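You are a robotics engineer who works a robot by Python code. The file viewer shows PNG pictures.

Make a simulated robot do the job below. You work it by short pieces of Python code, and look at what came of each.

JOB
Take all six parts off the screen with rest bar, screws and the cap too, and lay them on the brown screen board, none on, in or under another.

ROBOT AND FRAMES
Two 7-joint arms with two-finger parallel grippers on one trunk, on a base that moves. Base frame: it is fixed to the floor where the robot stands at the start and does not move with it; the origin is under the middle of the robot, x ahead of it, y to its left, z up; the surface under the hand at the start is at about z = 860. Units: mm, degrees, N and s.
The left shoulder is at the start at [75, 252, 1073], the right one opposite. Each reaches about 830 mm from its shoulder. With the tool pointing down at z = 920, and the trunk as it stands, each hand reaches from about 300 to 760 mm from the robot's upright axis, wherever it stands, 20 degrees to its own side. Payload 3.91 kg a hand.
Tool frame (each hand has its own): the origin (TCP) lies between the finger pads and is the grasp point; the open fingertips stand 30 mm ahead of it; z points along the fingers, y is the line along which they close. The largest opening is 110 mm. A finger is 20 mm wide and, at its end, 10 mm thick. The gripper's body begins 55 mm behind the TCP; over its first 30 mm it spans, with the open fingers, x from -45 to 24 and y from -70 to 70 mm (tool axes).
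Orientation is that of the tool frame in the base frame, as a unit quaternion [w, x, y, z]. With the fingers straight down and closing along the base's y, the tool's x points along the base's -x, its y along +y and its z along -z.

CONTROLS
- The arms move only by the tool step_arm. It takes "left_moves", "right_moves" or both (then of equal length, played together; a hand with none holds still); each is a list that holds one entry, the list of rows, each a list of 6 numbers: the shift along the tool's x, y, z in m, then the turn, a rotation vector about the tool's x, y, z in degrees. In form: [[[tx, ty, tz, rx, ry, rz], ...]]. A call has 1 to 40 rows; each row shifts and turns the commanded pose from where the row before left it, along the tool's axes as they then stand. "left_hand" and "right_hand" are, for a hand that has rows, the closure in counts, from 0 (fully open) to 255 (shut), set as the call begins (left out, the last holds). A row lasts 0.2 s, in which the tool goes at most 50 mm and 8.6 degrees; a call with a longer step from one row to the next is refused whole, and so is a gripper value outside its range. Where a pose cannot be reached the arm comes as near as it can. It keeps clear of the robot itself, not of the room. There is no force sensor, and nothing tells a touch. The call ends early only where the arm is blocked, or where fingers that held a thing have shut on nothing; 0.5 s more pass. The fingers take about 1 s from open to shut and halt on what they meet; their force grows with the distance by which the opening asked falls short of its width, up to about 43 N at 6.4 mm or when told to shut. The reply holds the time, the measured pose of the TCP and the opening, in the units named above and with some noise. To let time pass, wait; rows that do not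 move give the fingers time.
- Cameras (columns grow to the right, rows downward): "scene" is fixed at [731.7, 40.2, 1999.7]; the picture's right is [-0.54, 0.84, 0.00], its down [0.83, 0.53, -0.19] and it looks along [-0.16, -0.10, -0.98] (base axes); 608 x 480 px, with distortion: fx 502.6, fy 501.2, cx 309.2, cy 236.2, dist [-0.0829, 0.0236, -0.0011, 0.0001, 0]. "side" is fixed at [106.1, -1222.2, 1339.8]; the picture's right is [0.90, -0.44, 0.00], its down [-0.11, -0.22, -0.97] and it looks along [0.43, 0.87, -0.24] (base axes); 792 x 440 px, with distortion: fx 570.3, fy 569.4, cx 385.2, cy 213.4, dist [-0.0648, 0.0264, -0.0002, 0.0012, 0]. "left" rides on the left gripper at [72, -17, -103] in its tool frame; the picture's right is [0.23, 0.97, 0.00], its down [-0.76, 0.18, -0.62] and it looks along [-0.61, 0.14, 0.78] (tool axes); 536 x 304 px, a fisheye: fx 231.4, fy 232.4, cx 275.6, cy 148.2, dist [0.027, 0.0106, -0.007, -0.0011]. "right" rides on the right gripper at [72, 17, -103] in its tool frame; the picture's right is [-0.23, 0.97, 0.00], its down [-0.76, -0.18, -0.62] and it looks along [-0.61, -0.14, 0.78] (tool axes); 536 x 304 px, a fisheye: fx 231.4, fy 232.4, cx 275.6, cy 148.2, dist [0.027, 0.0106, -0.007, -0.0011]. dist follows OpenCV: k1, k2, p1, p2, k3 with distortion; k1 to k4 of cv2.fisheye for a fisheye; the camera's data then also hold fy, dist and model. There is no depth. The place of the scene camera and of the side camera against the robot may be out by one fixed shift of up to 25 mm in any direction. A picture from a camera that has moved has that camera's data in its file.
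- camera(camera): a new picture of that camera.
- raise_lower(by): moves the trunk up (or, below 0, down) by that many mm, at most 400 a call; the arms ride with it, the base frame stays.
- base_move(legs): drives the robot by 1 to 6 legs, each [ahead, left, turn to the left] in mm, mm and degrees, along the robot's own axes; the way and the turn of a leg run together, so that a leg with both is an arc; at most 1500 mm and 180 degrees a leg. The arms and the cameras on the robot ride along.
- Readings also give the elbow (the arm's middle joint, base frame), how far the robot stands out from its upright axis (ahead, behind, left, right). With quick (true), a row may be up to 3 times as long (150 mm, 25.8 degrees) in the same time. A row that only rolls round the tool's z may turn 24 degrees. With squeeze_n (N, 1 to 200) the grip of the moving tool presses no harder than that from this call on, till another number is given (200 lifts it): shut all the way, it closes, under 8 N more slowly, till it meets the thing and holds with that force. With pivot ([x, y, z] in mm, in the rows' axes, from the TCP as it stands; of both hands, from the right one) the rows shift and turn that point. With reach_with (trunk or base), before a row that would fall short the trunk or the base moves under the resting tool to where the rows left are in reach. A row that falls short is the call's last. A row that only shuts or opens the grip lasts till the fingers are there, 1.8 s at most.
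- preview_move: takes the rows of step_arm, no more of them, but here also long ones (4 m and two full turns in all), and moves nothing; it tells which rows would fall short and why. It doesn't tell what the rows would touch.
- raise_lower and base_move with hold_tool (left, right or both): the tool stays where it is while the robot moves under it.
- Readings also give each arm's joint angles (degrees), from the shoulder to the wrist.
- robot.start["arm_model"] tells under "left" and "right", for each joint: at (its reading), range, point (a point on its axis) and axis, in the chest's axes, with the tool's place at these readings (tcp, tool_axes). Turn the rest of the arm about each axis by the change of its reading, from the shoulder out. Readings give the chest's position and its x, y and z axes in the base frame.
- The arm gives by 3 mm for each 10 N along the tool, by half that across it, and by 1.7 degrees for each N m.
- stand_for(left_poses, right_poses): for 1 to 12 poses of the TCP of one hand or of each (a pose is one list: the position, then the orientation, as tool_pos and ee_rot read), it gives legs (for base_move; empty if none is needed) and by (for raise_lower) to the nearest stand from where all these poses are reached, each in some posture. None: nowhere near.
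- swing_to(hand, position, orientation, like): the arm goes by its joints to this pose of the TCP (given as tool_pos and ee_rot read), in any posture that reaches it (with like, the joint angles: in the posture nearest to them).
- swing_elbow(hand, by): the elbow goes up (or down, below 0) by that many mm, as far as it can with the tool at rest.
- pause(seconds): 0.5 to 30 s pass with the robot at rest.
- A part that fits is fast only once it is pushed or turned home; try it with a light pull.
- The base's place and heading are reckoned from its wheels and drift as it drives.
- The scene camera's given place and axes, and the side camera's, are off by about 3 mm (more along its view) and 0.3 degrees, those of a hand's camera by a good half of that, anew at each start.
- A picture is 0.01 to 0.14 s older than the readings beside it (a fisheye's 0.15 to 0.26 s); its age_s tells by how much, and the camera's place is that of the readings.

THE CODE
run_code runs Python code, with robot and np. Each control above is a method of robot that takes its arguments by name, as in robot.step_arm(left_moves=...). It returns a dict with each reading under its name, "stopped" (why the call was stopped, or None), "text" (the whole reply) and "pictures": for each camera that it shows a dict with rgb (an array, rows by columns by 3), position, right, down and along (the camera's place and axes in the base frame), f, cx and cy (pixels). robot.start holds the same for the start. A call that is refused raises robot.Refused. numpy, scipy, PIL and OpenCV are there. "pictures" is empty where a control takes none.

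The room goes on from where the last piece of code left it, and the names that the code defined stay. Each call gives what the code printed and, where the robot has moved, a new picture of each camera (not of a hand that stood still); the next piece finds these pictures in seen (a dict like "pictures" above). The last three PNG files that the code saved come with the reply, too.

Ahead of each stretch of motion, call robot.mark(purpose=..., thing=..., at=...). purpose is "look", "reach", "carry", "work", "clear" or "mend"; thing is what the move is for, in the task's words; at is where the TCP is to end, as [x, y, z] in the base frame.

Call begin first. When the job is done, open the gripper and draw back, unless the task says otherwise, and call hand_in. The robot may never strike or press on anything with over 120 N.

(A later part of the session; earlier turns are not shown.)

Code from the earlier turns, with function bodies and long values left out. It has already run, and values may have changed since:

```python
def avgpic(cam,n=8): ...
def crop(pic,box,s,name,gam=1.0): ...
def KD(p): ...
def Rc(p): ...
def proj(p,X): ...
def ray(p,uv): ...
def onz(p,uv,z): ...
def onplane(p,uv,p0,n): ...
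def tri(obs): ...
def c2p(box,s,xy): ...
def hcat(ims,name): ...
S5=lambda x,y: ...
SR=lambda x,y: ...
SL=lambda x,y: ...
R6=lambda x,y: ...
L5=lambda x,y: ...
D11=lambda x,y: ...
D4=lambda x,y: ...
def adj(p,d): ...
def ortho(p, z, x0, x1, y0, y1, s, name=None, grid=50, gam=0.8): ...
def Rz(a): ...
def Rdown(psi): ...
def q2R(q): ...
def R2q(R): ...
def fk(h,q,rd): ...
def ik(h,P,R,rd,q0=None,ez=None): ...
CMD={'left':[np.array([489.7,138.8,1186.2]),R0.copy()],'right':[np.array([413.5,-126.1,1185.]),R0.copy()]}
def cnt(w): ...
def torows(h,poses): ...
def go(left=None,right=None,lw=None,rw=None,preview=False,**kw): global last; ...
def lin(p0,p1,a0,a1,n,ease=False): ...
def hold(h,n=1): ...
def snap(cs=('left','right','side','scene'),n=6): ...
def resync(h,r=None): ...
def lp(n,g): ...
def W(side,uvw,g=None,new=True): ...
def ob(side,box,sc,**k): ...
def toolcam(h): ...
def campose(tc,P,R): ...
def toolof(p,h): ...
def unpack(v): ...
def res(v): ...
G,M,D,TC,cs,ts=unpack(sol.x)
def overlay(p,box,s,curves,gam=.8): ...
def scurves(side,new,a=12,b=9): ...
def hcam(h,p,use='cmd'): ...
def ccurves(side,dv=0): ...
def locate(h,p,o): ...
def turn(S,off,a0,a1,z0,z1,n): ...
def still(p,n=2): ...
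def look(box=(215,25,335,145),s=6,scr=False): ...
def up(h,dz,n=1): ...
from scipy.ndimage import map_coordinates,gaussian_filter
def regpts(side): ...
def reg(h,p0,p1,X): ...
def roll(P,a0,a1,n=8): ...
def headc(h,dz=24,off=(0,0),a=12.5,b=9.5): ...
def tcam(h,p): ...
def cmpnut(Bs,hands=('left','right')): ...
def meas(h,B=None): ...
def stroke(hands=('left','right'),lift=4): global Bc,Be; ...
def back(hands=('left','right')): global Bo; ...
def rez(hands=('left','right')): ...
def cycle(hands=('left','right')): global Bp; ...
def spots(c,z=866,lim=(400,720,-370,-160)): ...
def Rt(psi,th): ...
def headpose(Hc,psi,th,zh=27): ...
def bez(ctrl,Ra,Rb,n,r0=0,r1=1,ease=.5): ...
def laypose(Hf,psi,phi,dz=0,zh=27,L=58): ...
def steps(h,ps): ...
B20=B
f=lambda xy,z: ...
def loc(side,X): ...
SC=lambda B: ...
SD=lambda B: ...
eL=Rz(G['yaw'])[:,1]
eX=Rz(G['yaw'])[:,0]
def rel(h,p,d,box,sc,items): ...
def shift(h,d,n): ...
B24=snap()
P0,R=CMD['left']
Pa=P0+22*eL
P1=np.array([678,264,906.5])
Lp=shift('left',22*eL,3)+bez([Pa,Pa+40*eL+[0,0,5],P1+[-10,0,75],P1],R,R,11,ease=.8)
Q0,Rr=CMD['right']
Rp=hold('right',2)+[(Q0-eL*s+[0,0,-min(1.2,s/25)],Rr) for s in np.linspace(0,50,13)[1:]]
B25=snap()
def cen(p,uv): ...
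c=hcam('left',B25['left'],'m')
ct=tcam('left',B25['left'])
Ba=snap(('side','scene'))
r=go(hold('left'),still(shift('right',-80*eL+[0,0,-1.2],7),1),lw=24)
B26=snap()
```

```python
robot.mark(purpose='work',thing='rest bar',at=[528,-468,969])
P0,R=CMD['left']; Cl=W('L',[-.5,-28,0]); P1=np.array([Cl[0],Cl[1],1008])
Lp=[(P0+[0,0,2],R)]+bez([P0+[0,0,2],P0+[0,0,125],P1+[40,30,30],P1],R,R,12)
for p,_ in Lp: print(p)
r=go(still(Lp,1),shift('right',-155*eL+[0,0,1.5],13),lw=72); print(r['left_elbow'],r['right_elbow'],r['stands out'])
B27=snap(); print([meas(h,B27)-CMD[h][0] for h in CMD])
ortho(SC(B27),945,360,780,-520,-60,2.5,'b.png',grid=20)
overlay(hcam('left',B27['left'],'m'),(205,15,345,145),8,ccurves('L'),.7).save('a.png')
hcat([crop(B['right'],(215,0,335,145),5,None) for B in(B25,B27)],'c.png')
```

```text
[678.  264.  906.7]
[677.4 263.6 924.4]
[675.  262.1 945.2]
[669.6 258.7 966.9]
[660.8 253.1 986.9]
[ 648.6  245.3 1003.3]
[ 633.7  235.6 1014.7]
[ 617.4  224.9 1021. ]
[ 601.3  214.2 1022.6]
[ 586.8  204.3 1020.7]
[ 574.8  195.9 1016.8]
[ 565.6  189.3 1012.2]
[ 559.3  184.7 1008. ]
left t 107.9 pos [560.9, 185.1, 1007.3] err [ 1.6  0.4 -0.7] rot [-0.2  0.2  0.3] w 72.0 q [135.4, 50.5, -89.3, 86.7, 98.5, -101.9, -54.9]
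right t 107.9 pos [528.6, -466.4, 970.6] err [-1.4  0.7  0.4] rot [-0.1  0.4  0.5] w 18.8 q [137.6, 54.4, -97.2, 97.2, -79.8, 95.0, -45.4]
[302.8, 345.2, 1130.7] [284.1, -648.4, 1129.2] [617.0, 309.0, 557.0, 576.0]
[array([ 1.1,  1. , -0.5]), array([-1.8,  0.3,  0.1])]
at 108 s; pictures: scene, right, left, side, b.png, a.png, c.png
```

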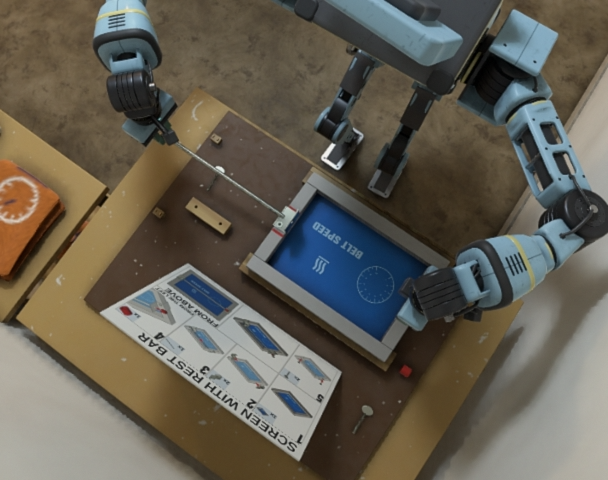

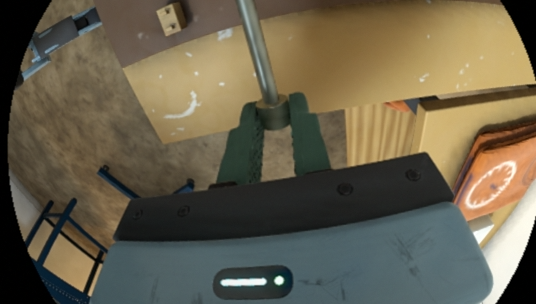

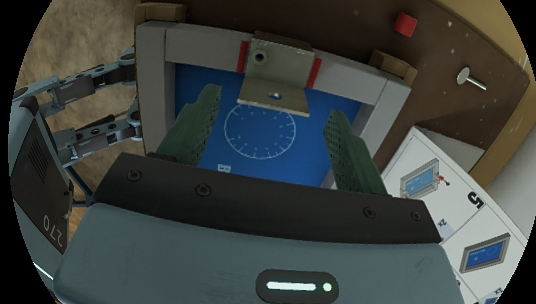

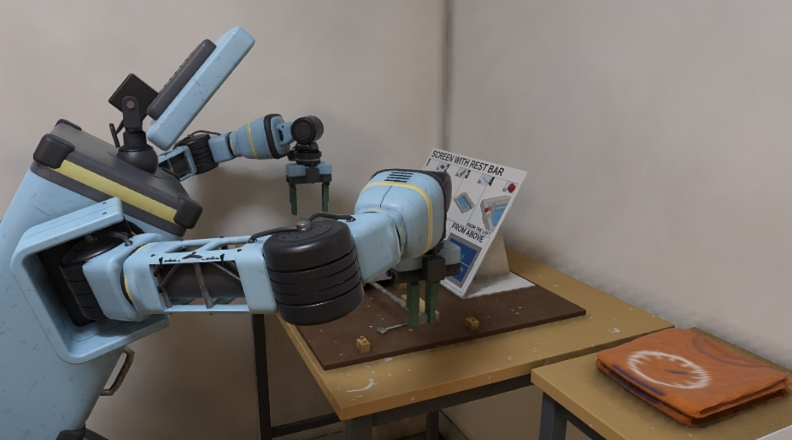

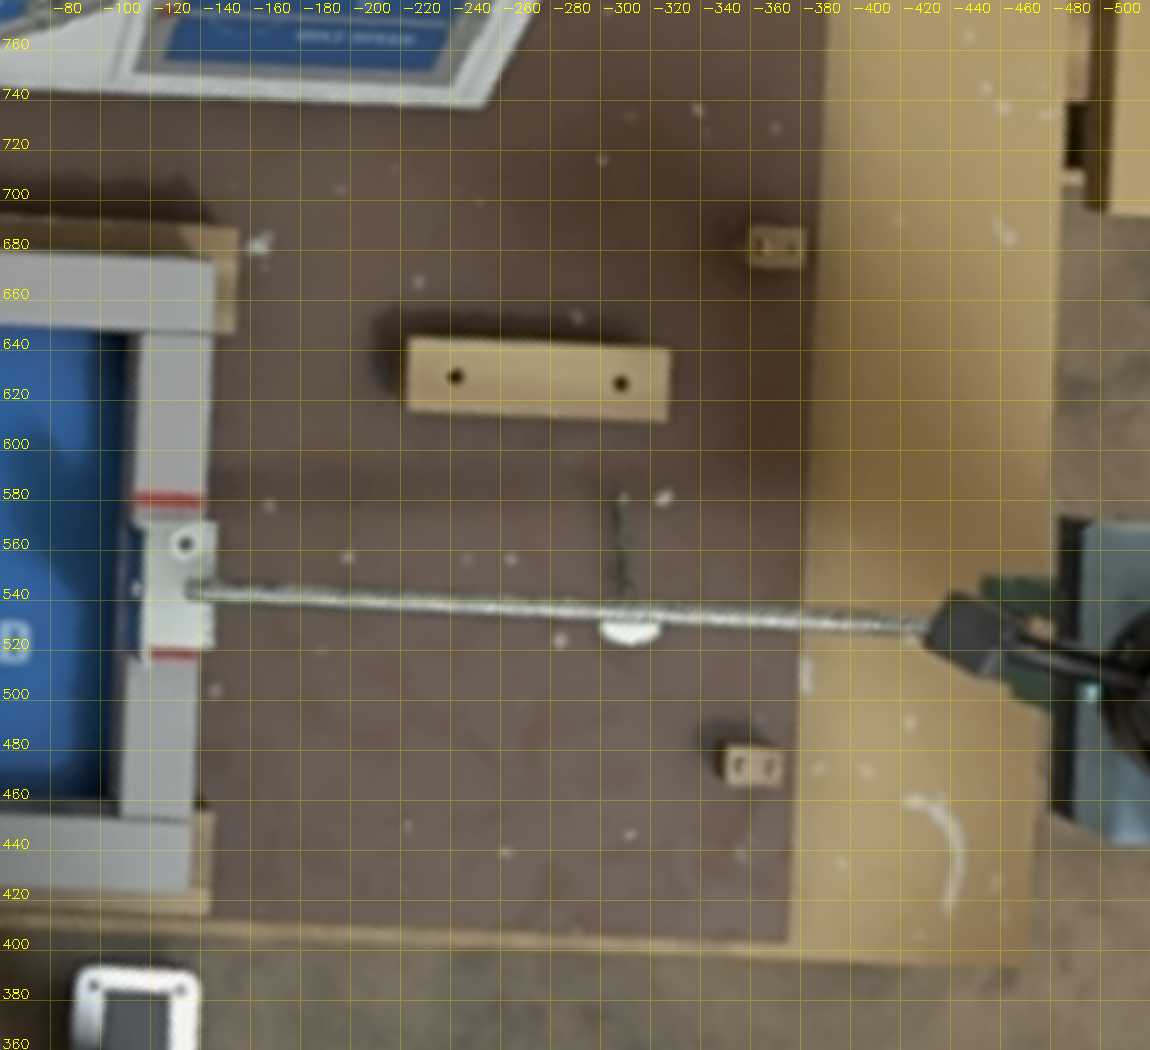

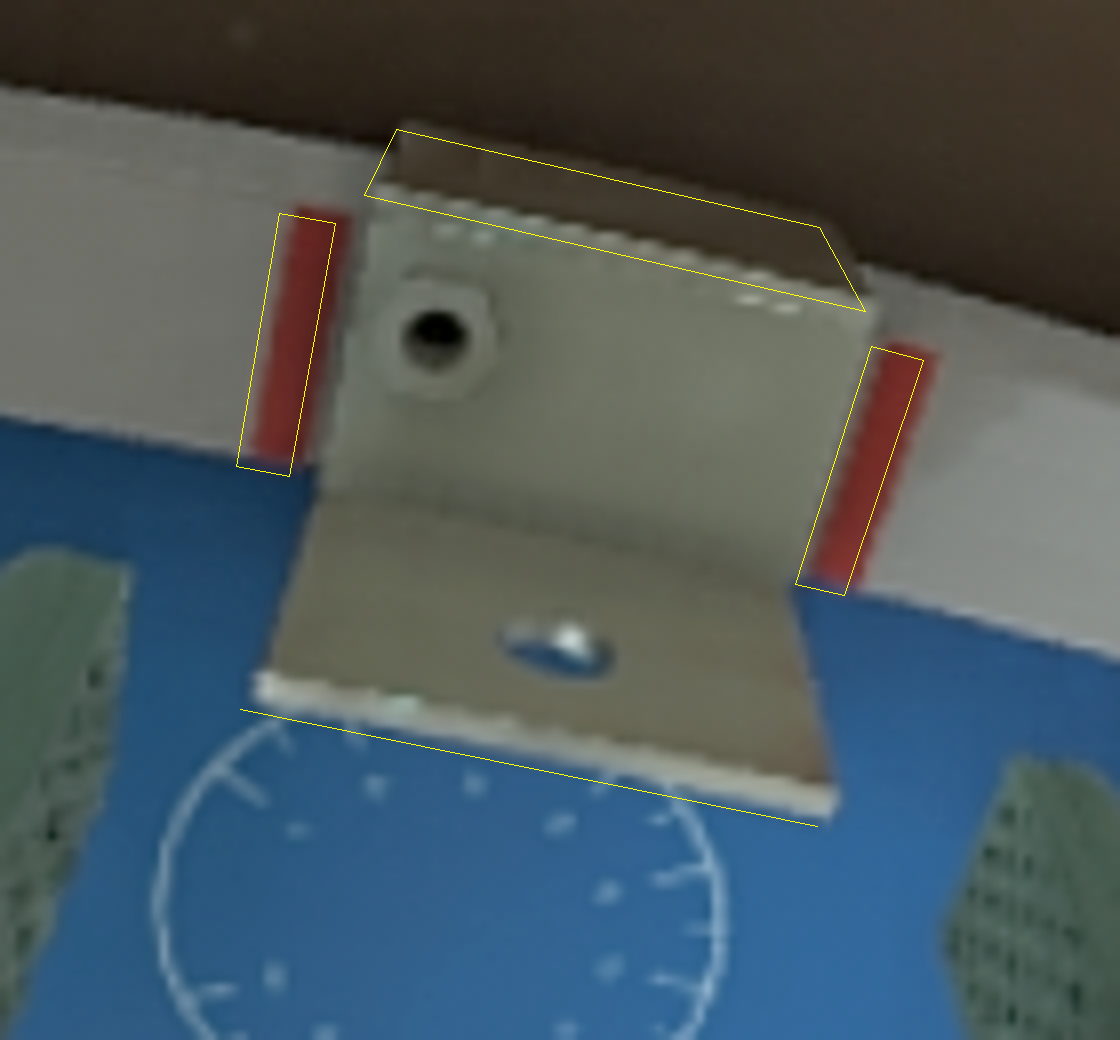

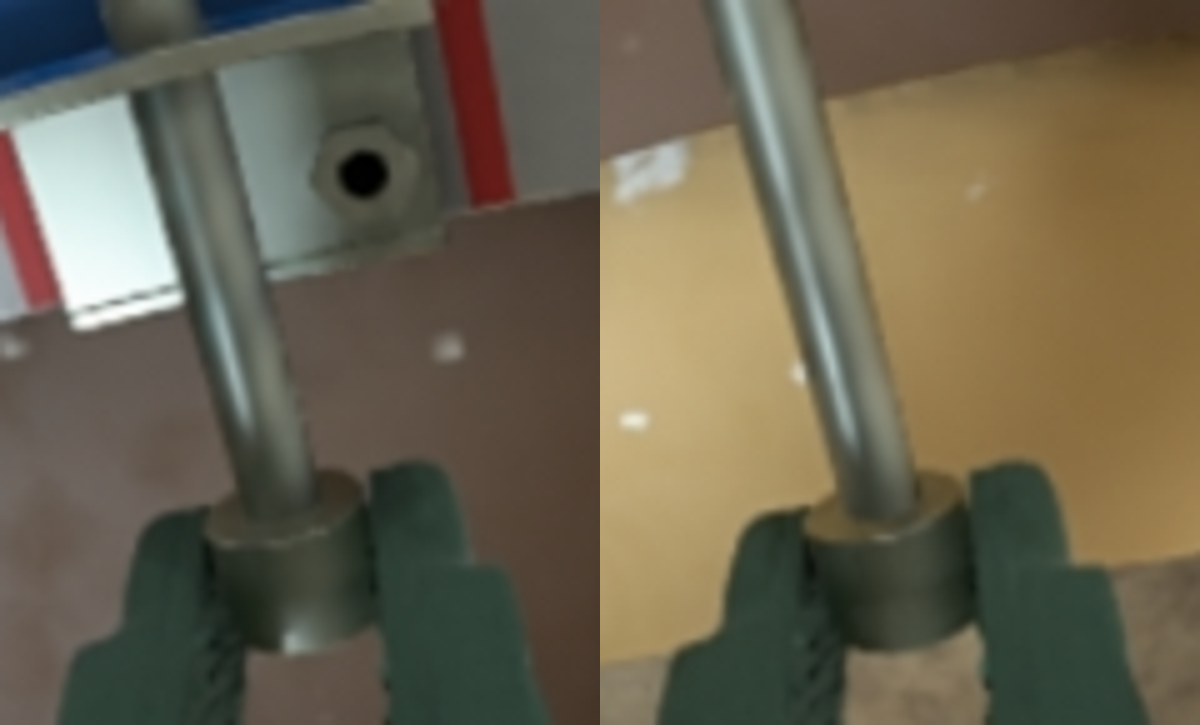

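```python
d=locate('left',B27['left'],ob('L',(205,15),8,a1=(250,457),a2=(294,202),a3=(352,213),a4=(304,467),b1=(811,578),b2=(888,338),b3=(942,352),b4=(859,590)))
P0,R=CMD['left']; P0=P0+d; c=campose(TC['left'],P0,toolof(B27['left'],'left')[1])
pa,pb=[onz(c,c2p((205,15),8,xy),968) for xy in((256,685),(838,803))]
print(R.T@(pa-P0),R.T@(pb-P0)); mid=(pa+pb)/2
CMD['left'][0]=P0; P1=mid+3*eL; P1[2]=958.5; print(P1)
Lp=bez([P0,[P1[0],P1[1],P0[2]-10],P1+[0,0,15],P1],R,R,8)
CMD['right'][0]=CMD['right'][0]+[-1.3,0,0]
Q0,Rr=CMD['right']; tip0=Q0+330*Rr[:,0]; hd1=14.2; Q1=np.array([407,-272,914.]); tip1=Q1+330*Rz(hd1)[:,0]
tp=bez([tip0,tip0+[5,-55,4],tip1+[-10,0,60],tip1],np.eye(3),np.eye(3),20,ease=.6)
Rp=[]
for p,_ in tp:
    s=np.clip((p[0]-tip0[0])/(tip1[0]-tip0[0]),0,1); hd=87.4+(hd1-87.4)*s**1.25
    Rp.append((p-330*Rz(hd)[:,0],Rt(hd-180,.7*s))); print(Rp[-1][0],p,round(hd))
print(steps('right',Rp)); go(Lp,Rp,preview=True)
assert np.linalg.norm((P1-P0)[:2])<5
robot.mark(purpose='carry',thing='rest bar',at=[407,-272,904])
r=go(Lp,still(Rp,2)); print(r['left_elbow'],r['right_elbow'],r['stands out'])
B28=snap(); print([meas(h,B28)-CMD[h][0] for h in CMD])
ortho(SC(B28),885,360,780,-440,-100,2.5,'b.png',grid=20)
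hcat([crop(B28['left'],(195,40,365,190),4,None,.7),crop(B28['right'],(195,0,365,170),4,None)],'a.png')
crop(B28['side'],(280,240,480,380),6,'c.png',.7)
```

```text
left vision [-0.5  0.8 -0.6] rms 0.28 cam [ 1.   2.1 -0.2] read [ 1.6  0.4 -0.7] fk [ 0.7  0.5 -0.6]
[ -3.7 -26.1  39.4] [-3.5 25.7 39.4]
[558.6 184.9 958.5]
[ 529.  -470.9  970.5] [ 544.3 -141.2  970.5] 87
[ 529.2 -475.5  970.8] [ 545.9 -145.9  970.8] 87
[ 528.9 -480.7  971.2] [ 549.  -151.3  971.2] 87
[ 527.4 -486.   971.5] [ 554.1 -157.   971.5] 85
[ 523.6 -490.6  971.6] [ 561.6 -162.8  971.6] 83
[ 516.6 -493.8  971.6] [ 571.7 -168.4  971.6] 80
[ 505.8 -494.1  971.1] [ 584.4 -173.6  971.1] 76
[ 491.3 -489.9  970.2] [ 599.3 -178.1  970.2] 71
[ 474.  -479.8  968.5] [ 615.9 -181.9  968.5] 65
[ 455.7 -462.9  966.1] [ 633.4 -184.9  966.1] 57
[ 438.4 -439.5  962.8] [ 651.  -187.1  962.8] 50
[ 424.2 -411.4  958.7] [ 667.8 -188.7  958.7] 42
[ 414.1 -381.1  953.7] [ 683.  -189.8  953.7] 35
[ 408.2 -351.8  948. ] [ 696.1 -190.5  948. ] 29
[ 405.6 -325.9  941.9] [ 706.7 -190.8  941.9] 24
[ 405.1 -305.2  935.5] [ 714.7 -191.   935.5] 20
[ 405.6 -290.2  929.2] [ 720.3 -191.   929.2] 17
[ 406.2 -280.3  923.3] [ 723.9 -191.1  923.3] 16
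[ 406.7 -274.7  918.2] [ 725.9 -191.1  918.2] 15
[ 407. -272.  914.] [ 726.9 -191.   914. ] 14
(np.float64(32.3), np.float64(7.5))
every row is in reach
left t 112.4 pos [560.3, 183.5, 959.0] err [ 1.7 -1.4  0.5] rot [0.  0.2 0.2] w 72.0 q [130.4, 51.6, -89.9, 89.5, 95.7, -97.1, -54.0]
right t 112.4 pos [406.0, -271.6, 914.5] err [-1.   0.4  0.5] rot [0.1 0.2 0.3] w 18.8 q [137.9, 36.4, -102.2, 122.9, -79.4, 81.1, 69.7]
[300.3, 347.7, 1108.9] [347.2, -570.4, 1144.9] [617.0, 309.0, 562.0, 494.0]
[array([ 1.8, -1.4,  0.2]), array([ 0. , -0.6,  0.5])]
at 112 s; pictures: scene, right, left, side, b.png, a.png, c.png
```

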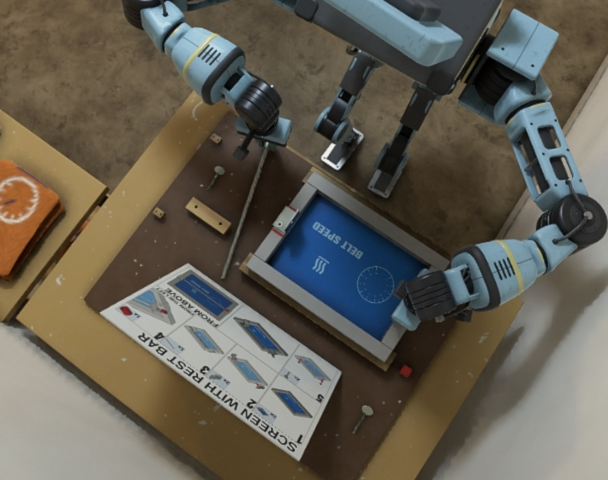

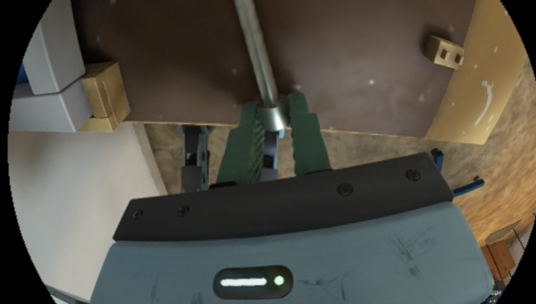

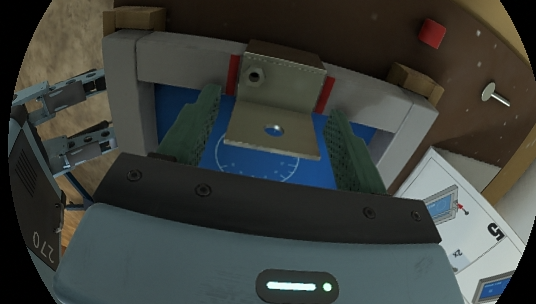

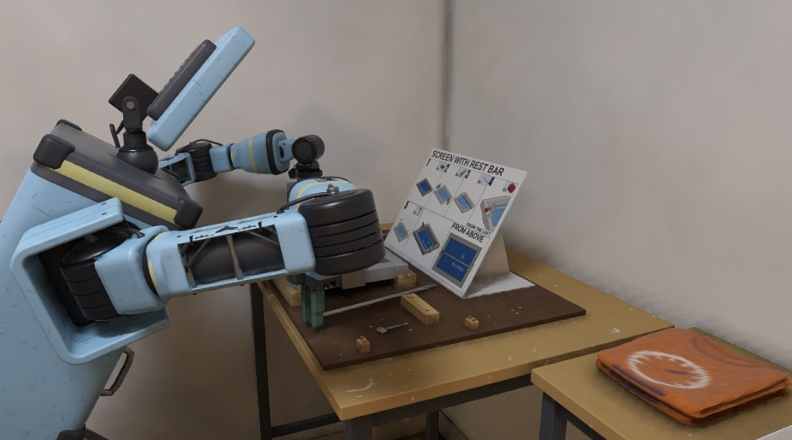

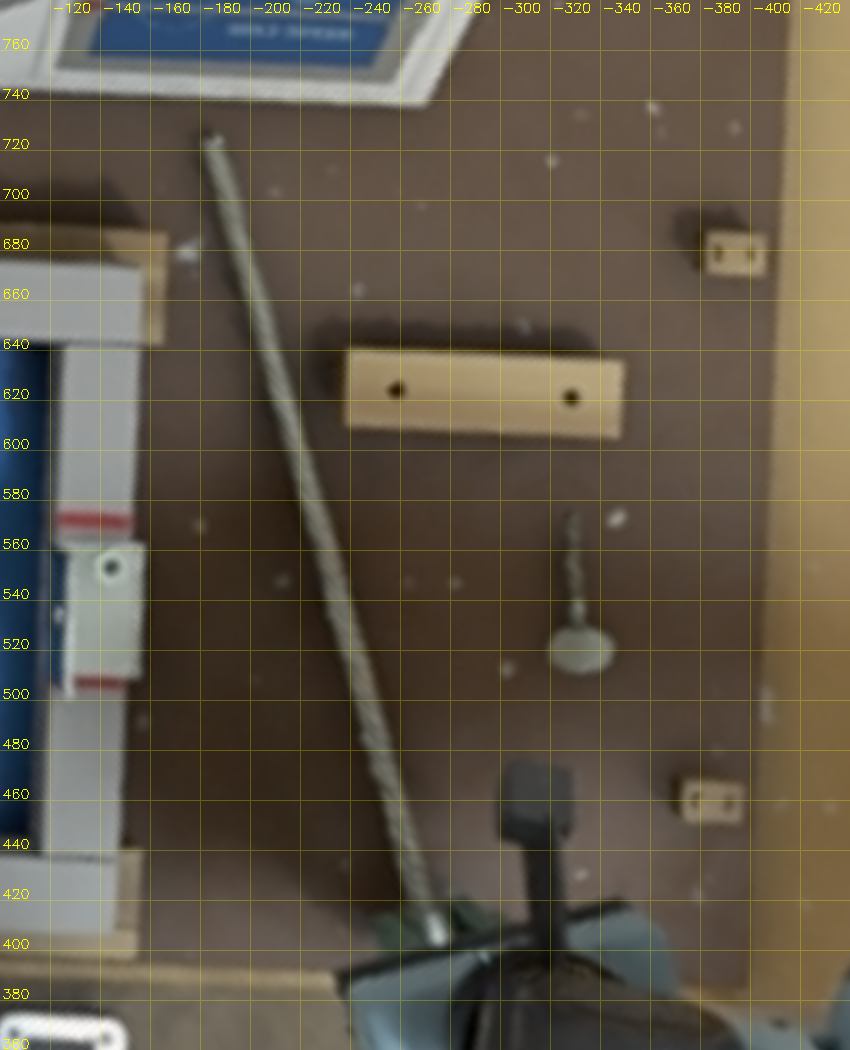

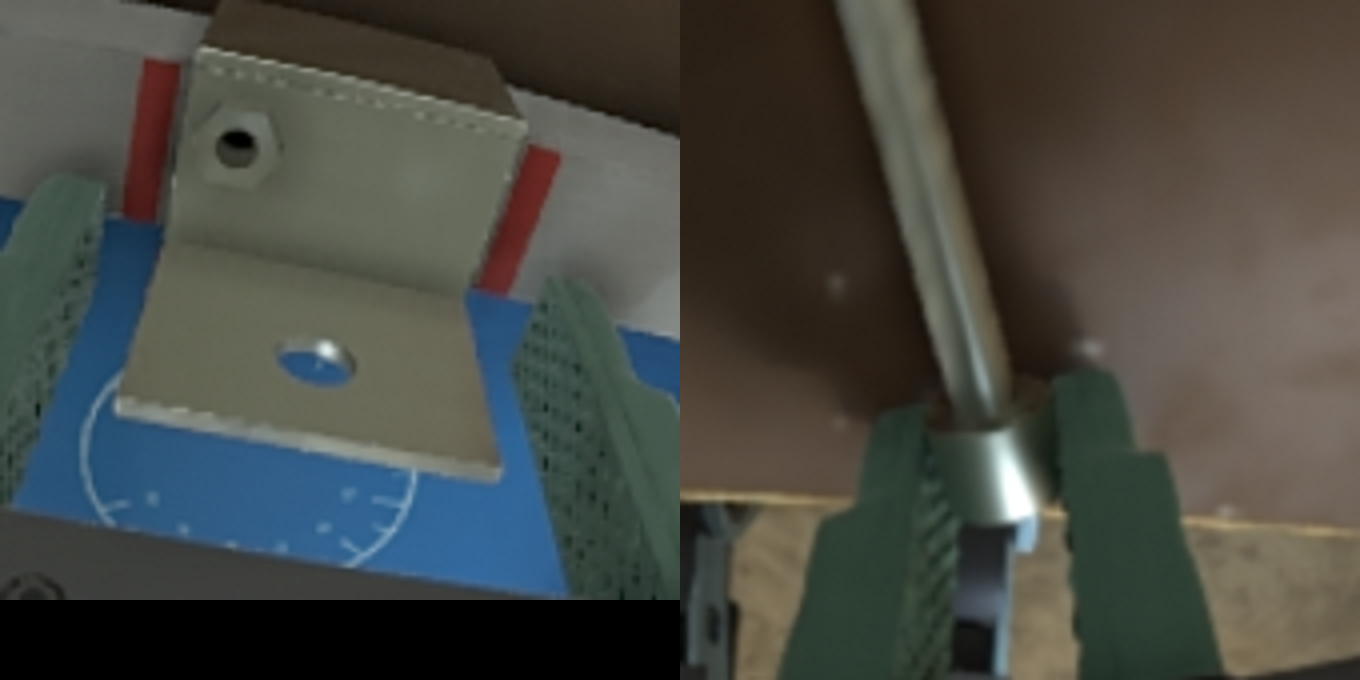

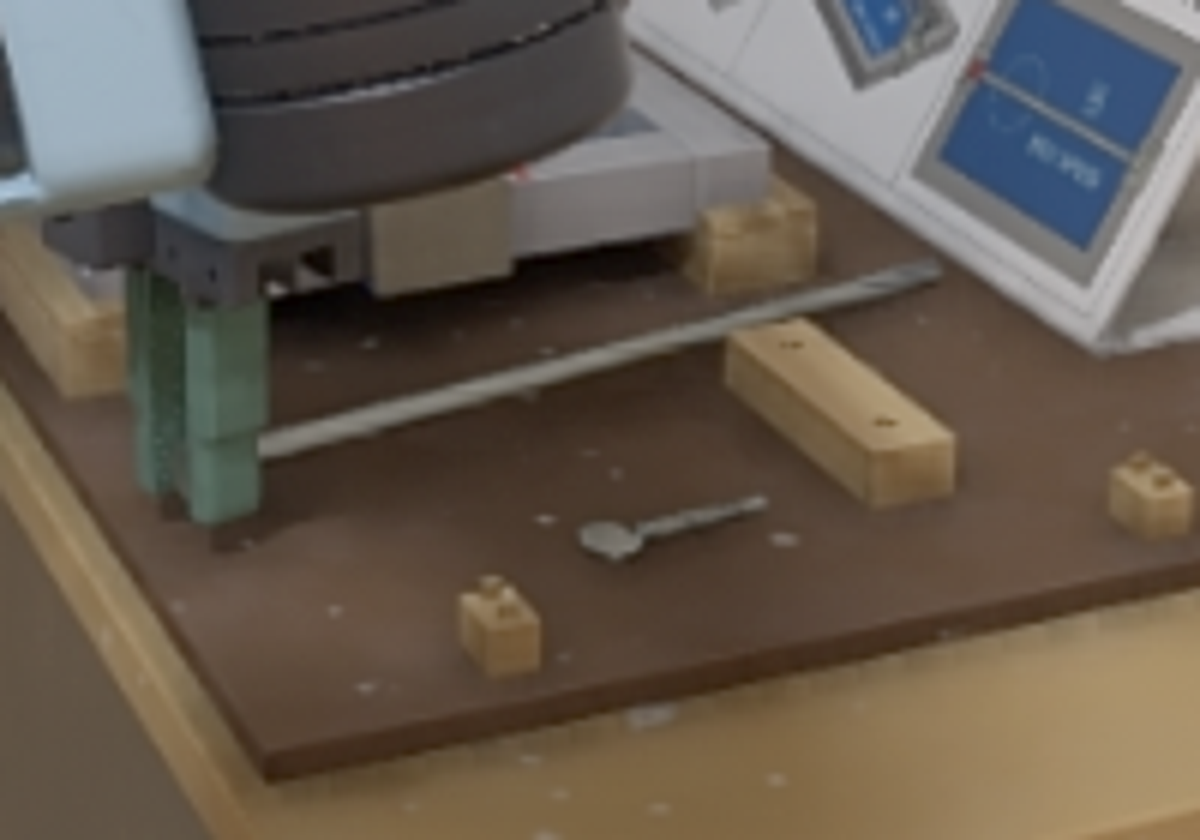

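```python
print(tri([(SC(B28),proj(SC(B28),[726,-184.5,885])[0]),(SD(B28),c2p((280,240),6,(938,269)))]))
Q0,Rr=CMD['right']; Q1=Q0+[3,-2,-12.5]
r=go(shift('left',[-.6,.4,0],1),bez([Q0,Q0+[3,-2,-8],Q1],Rr,Rr,5,ease=0),lw=0)
B29=snap(); print([meas(h,B29)-CMD[h][0] for h in CMD])
assert 47<r['left_gripper_width']<54
robot.mark(purpose='work',thing='left clamp',at=[561,243,959])
P0,R=CMD['left']
Lp=[(P0+eL*s+[0,0,.8],R) for s in(2,6,12,19,27,35,43,50,55,58)]
r=go(still(Lp,1),hold('right'),rw=25); print(r['left_elbow'],r['stands out'])
B30=snap(); print([meas(h,B30)-CMD[h][0] for h in CMD])
hcat([crop(B['left'],(195,20,365,190),4,None,.7) for B in(B29,B30)],'a.png')
hcat([crop(B['right'],(215,50,335,170),5,None) for B in(B29,B30)],'b.png')
ortho(SC(B30),921,380,780,-440,340,1.7,'c.png',grid=50)
```

```text
(array([ 726.5, -186.9,  874.7]), [0.5, 0.5])
left t 113.6 pos [558.3, 183.0, 959.5] err [ 0.3 -2.3  1. ] rot [-0.2  0.2  0.3] w 51.8 q [130.4, 51.9, -89.8, 89.9, 95.6, -97.2, -53.8]
right t 113.6 pos [410.0, -272.9, 901.5] err [0.  1.1 0. ] rot [ 0.1 -0.1  0.5] w 18.8 q [136.6, 36.4, -103.0, 122.8, -81.3, 80.3, 69.4]
[array([ 1.2, -2.2,  0.5]), array([-0.2,  0.7,  0.5])]
left t 115.9 pos [561.7, 242.9, 959.1] err [ 1.2 -0.3 -0.2] rot [-0.2  0.1  0.3] w 51.8 q [129.7, 56.3, -89.6, 85.5, 94.2, -97.7, -62.7]
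right t 115.9 pos [410.3, -272.7, 901.5] err [0.3 1.3 0. ] rot [-0.1  0.2 -0.1] w 25.1 q [136.1, 36.2, -103.4, 122.4, -81.5, 80.2, 69.7]
[282.0, 365.6, 1108.2] [618.0, 309.0, 578.0, 493.0]
[array([ 1.2, -0.1, -0.4]), array([ 0.2,  1.1, -0.5])]
at 116 s; pictures: scene, right, left, side, a.png, b.png, c.png
```

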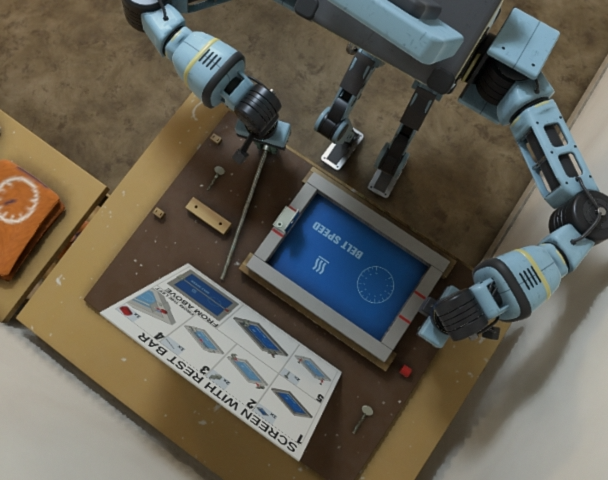

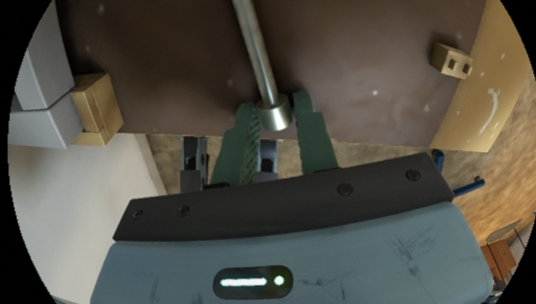

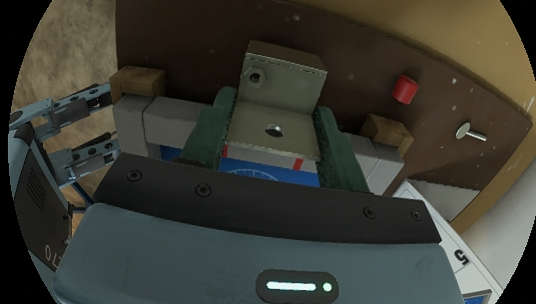

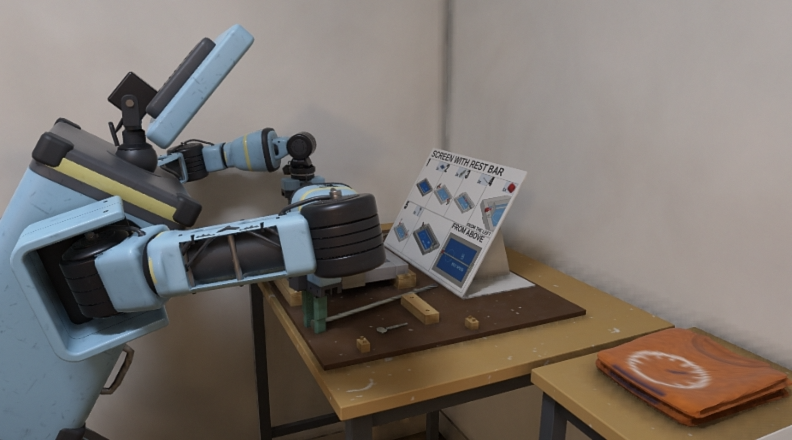

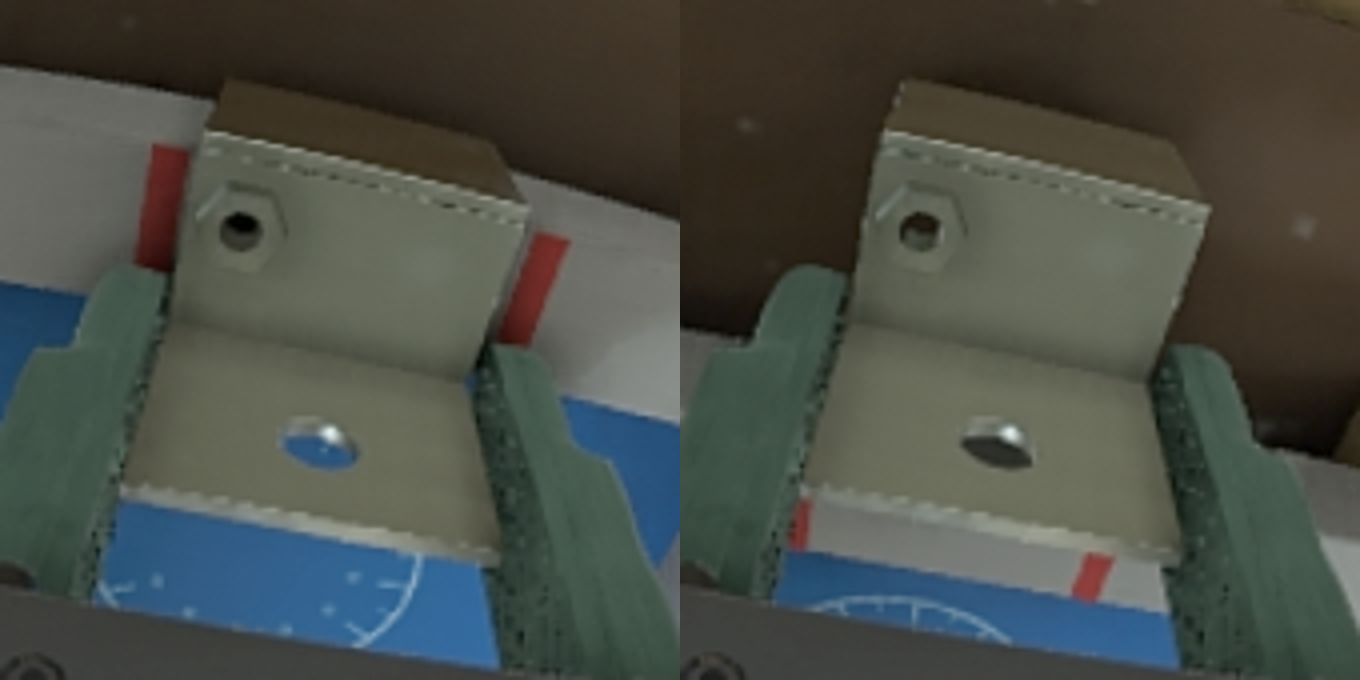

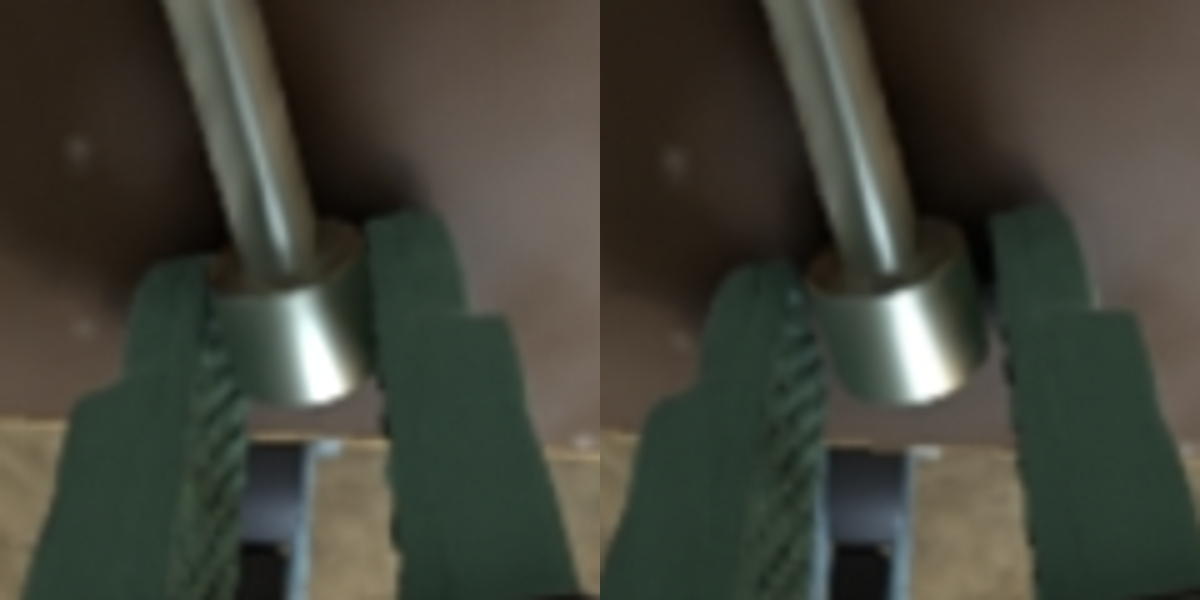

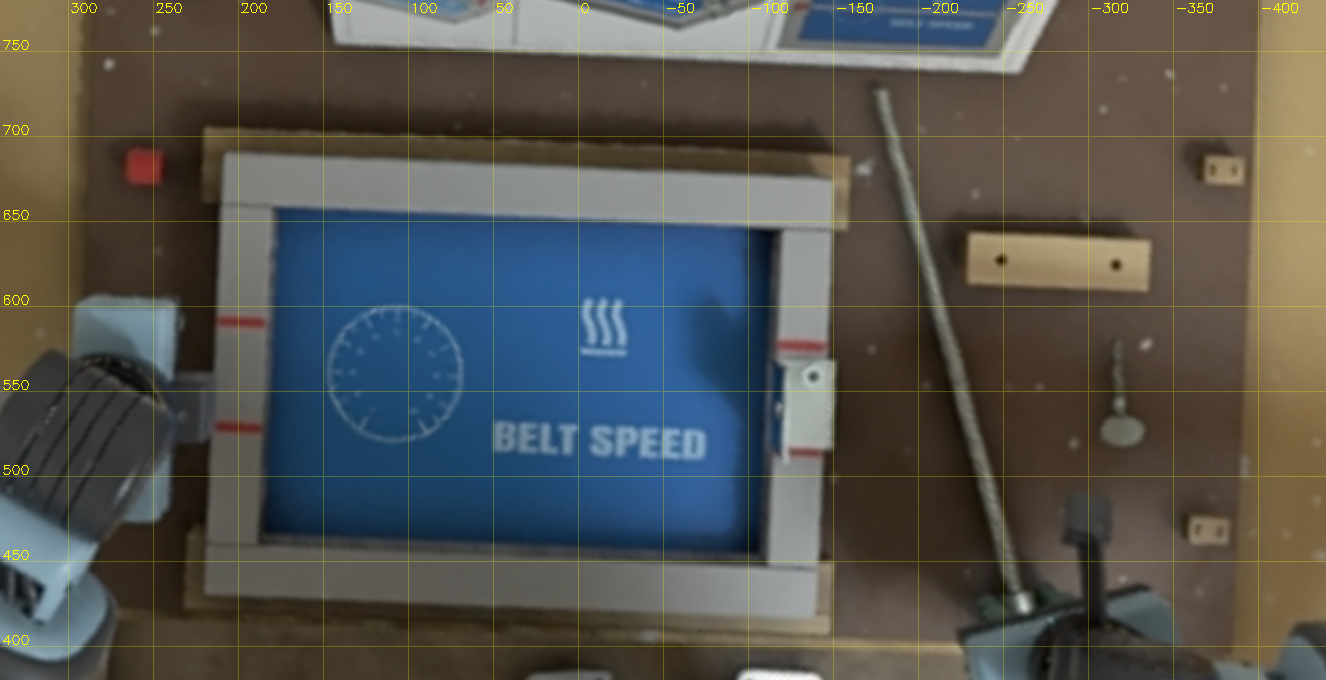

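```python
Q0,Rr=CMD['right']; Q1=np.array([543.5,-119,1008.])
b=bez([Q0+[0,0,2],Q0+[0,0,115],Q1+[-35,-40,35],Q1],Rr,Rdown(-92.2),13,r0=.15)
Rp=[(Q0+[0,0,2],Rr)]+b
P0,R=CMD['left']; Lp=[(P0+[0,0,-s],R) for s in(3,7,10,12.5,14,15,15.6)]
print(steps('right',Rp)); go(Lp,Rp,preview=True)
robot.mark(purpose='reach',thing='right clamp (left hand sets its clamp down)',at=[544,-119,959])
r=go(Lp,still(Rp,2),rw=72)
B31=snap(); print([meas(h,B31)-CMD[h][0] for h in CMD])
overlay(hcam('right',B31['right'],'m'),(205,30,355,150),8,ccurves('R')).save('a.png')
hcat([crop(B['left'],(195,20,365,190),4,None,.6) for B in(B30,B31)],'b.png')
```

```text
(np.float64(28.0), np.float64(6.7))
every row is in reach
left t 119.2 pos [562.2, 240.7, 944.7] err [ 1.7 -2.5  1. ] rot [-0.2  0.1  0.3] w 51.8 q [129.0, 56.5, -91.2, 86.0, 94.1, -95.5, -62.6]
right t 119.2 pos [542.5, -118.9, 1006.6] err [-1.   0.1 -1.4] rot [-0.2  0.2  0.3] w 72.4 q [136.1, 3.4, -90.4, 69.8, -76.1, 95.8, -21.1]
[array([ 1.4, -2.3,  0.2]), array([-1.6,  0.3, -1. ])]
at 119 s; pictures: scene, right, left, side, a.png, b.png
```

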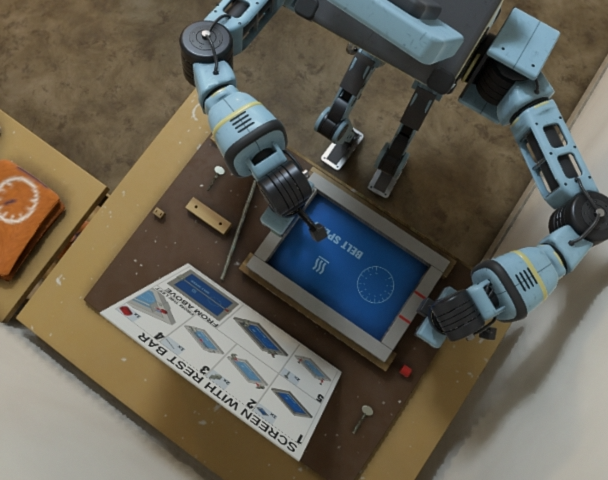

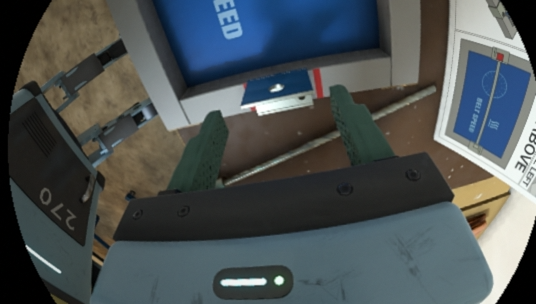

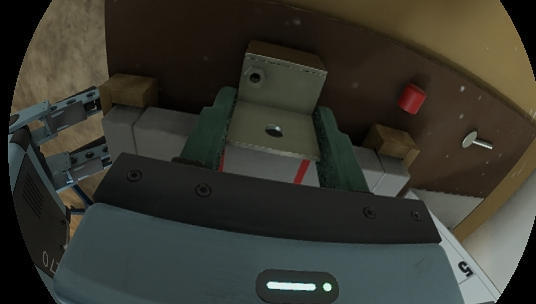

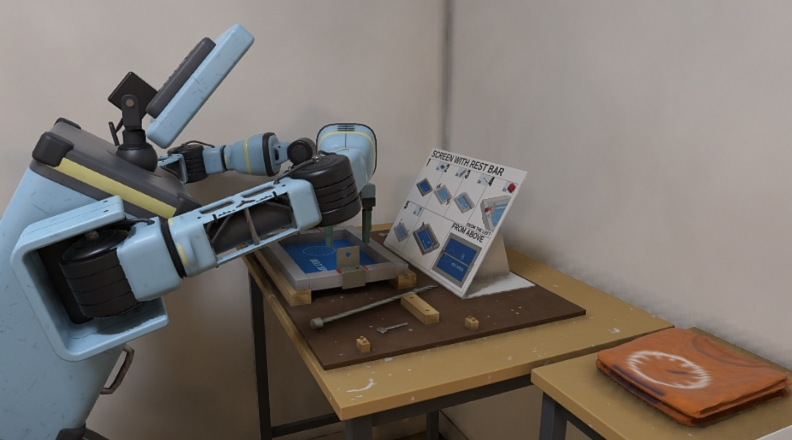

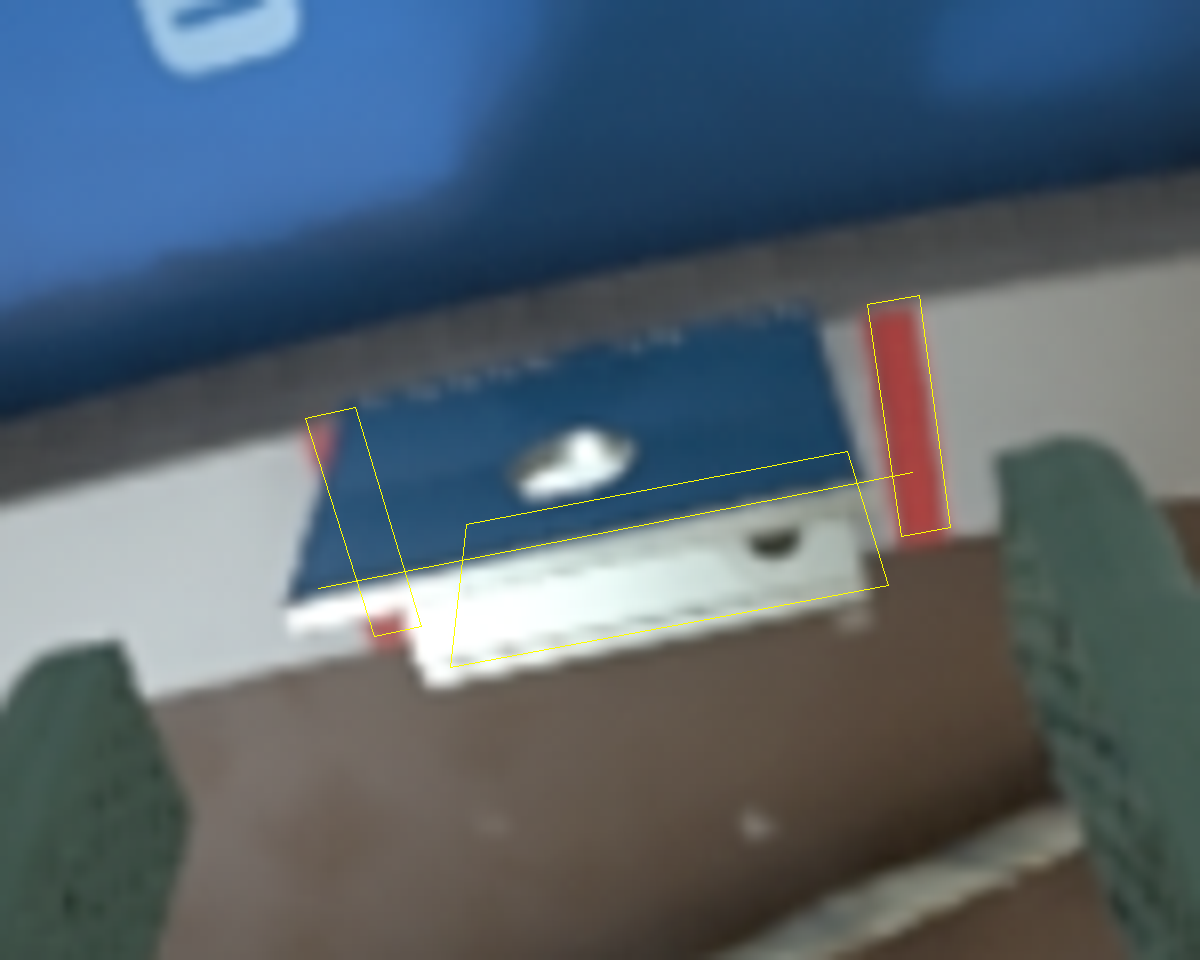

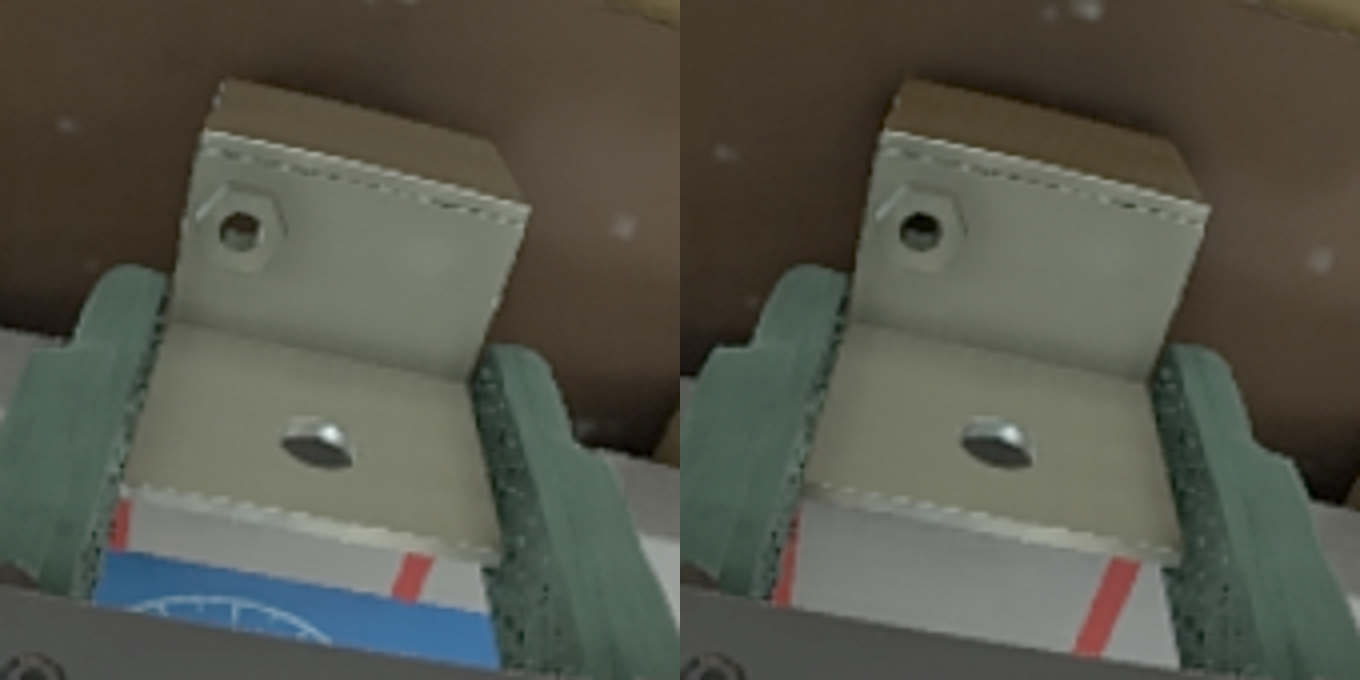

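```python
d=locate('right',B31['right'],ob('R',(205,30),8,a1=(914,306),a4=(862,315),a2=(950,541),a3=(896,550),b4=(300,430),b3=(368,652)))
Q0,Rr=CMD['right']; Q0=Q0+d; c=campose(TC['right'],Q0,toolof(B31['right'],'right')[1])
pa,pb=[onz(c,c2p((205,30),8,xy),968) for xy in((285,618),(866,495))]
print(Rr.T@(pa-Q0),Rr.T@(pb-Q0)); mid=(pa+pb)/2
CMD['right'][0]=Q0; Q1=mid-3*eL; Q1[2]=958.5; print(Q1)
assert np.linalg.norm((Q1-Q0)[:2])<5
robot.mark(purpose='reach',thing='right clamp',at=[round(x) for x in Q1])
r=go(None,bez([Q0,[Q1[0],Q1[1],Q0[2]-10],Q1+[0,0,15],Q1],Rr,Rr,5),rw=68)
r=go(None,hold('right',2),rw=0); zg=meas('right')[2]
assert 47<r['right_gripper_width']<54
robot.mark(purpose='work',thing='right clamp',at=[510,-166,959])
Q0=CMD['right'][0]
Rp=[(Q0-eL*s-eX*u+[0,0,.8],Rr) for s,u in((2,0),(6,0),(12,0),(19,0),(27,0),(35,0),(42,3),(46,11),(48,22),(48.5,32),(48.5,38),(48.5,40))]
r=go(None,still(Rp,2))
B32=snap(); print([meas(h,B32)-CMD[h][0] for h in CMD],zg)
crop(B32['right'],(175,0,385,190),5,'a.png',.7)
crop(B32['side'],(290,240,400,340),9,'b.png',.6)
```

```text
right vision [-1.5  0.7 -1.9] rms 0.49 cam [-2.3  0.1 -0.1] read [-1.   0.1 -1.4] fk [-1.5  0.7 -1.6]
[  3.3 -24.6  38.1] [ 3.9 26.2 38.1]
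[ 542.7 -117.7  958.5]
right t 120.7 pos [542.9, -119.0, 960.0] err [ 0.2 -1.3  1.5] rot [-0.2  0.2  0.3] w 68.3 q [132.0, 4.1, -92.6, 72.5, -79.2, 91.7, -19.8]
right t 121.7 pos [542.8, -118.8, 960.1] err [ 0.1 -1.1  1.6] rot [-0.3  0.2  0.3] w 51.9 q [132.0, 4.0, -92.6, 72.5, -79.2, 91.7, -19.7]
right t 124.6 pos [501.4, -165.0, 960.5] err [ 0.7 -0.5  1.2] rot [-0.2  0.2  0.3] w 51.9 q [134.2, 14.8, -93.0, 90.5, -77.6, 90.3, -12.7]
[array([ 1.7, -2.6,  0.9]), array([ 0.8, -0.4,  0.7])] 959.4673084872785
at 125 s; pictures: scene, right, side, a.png, b.png
```

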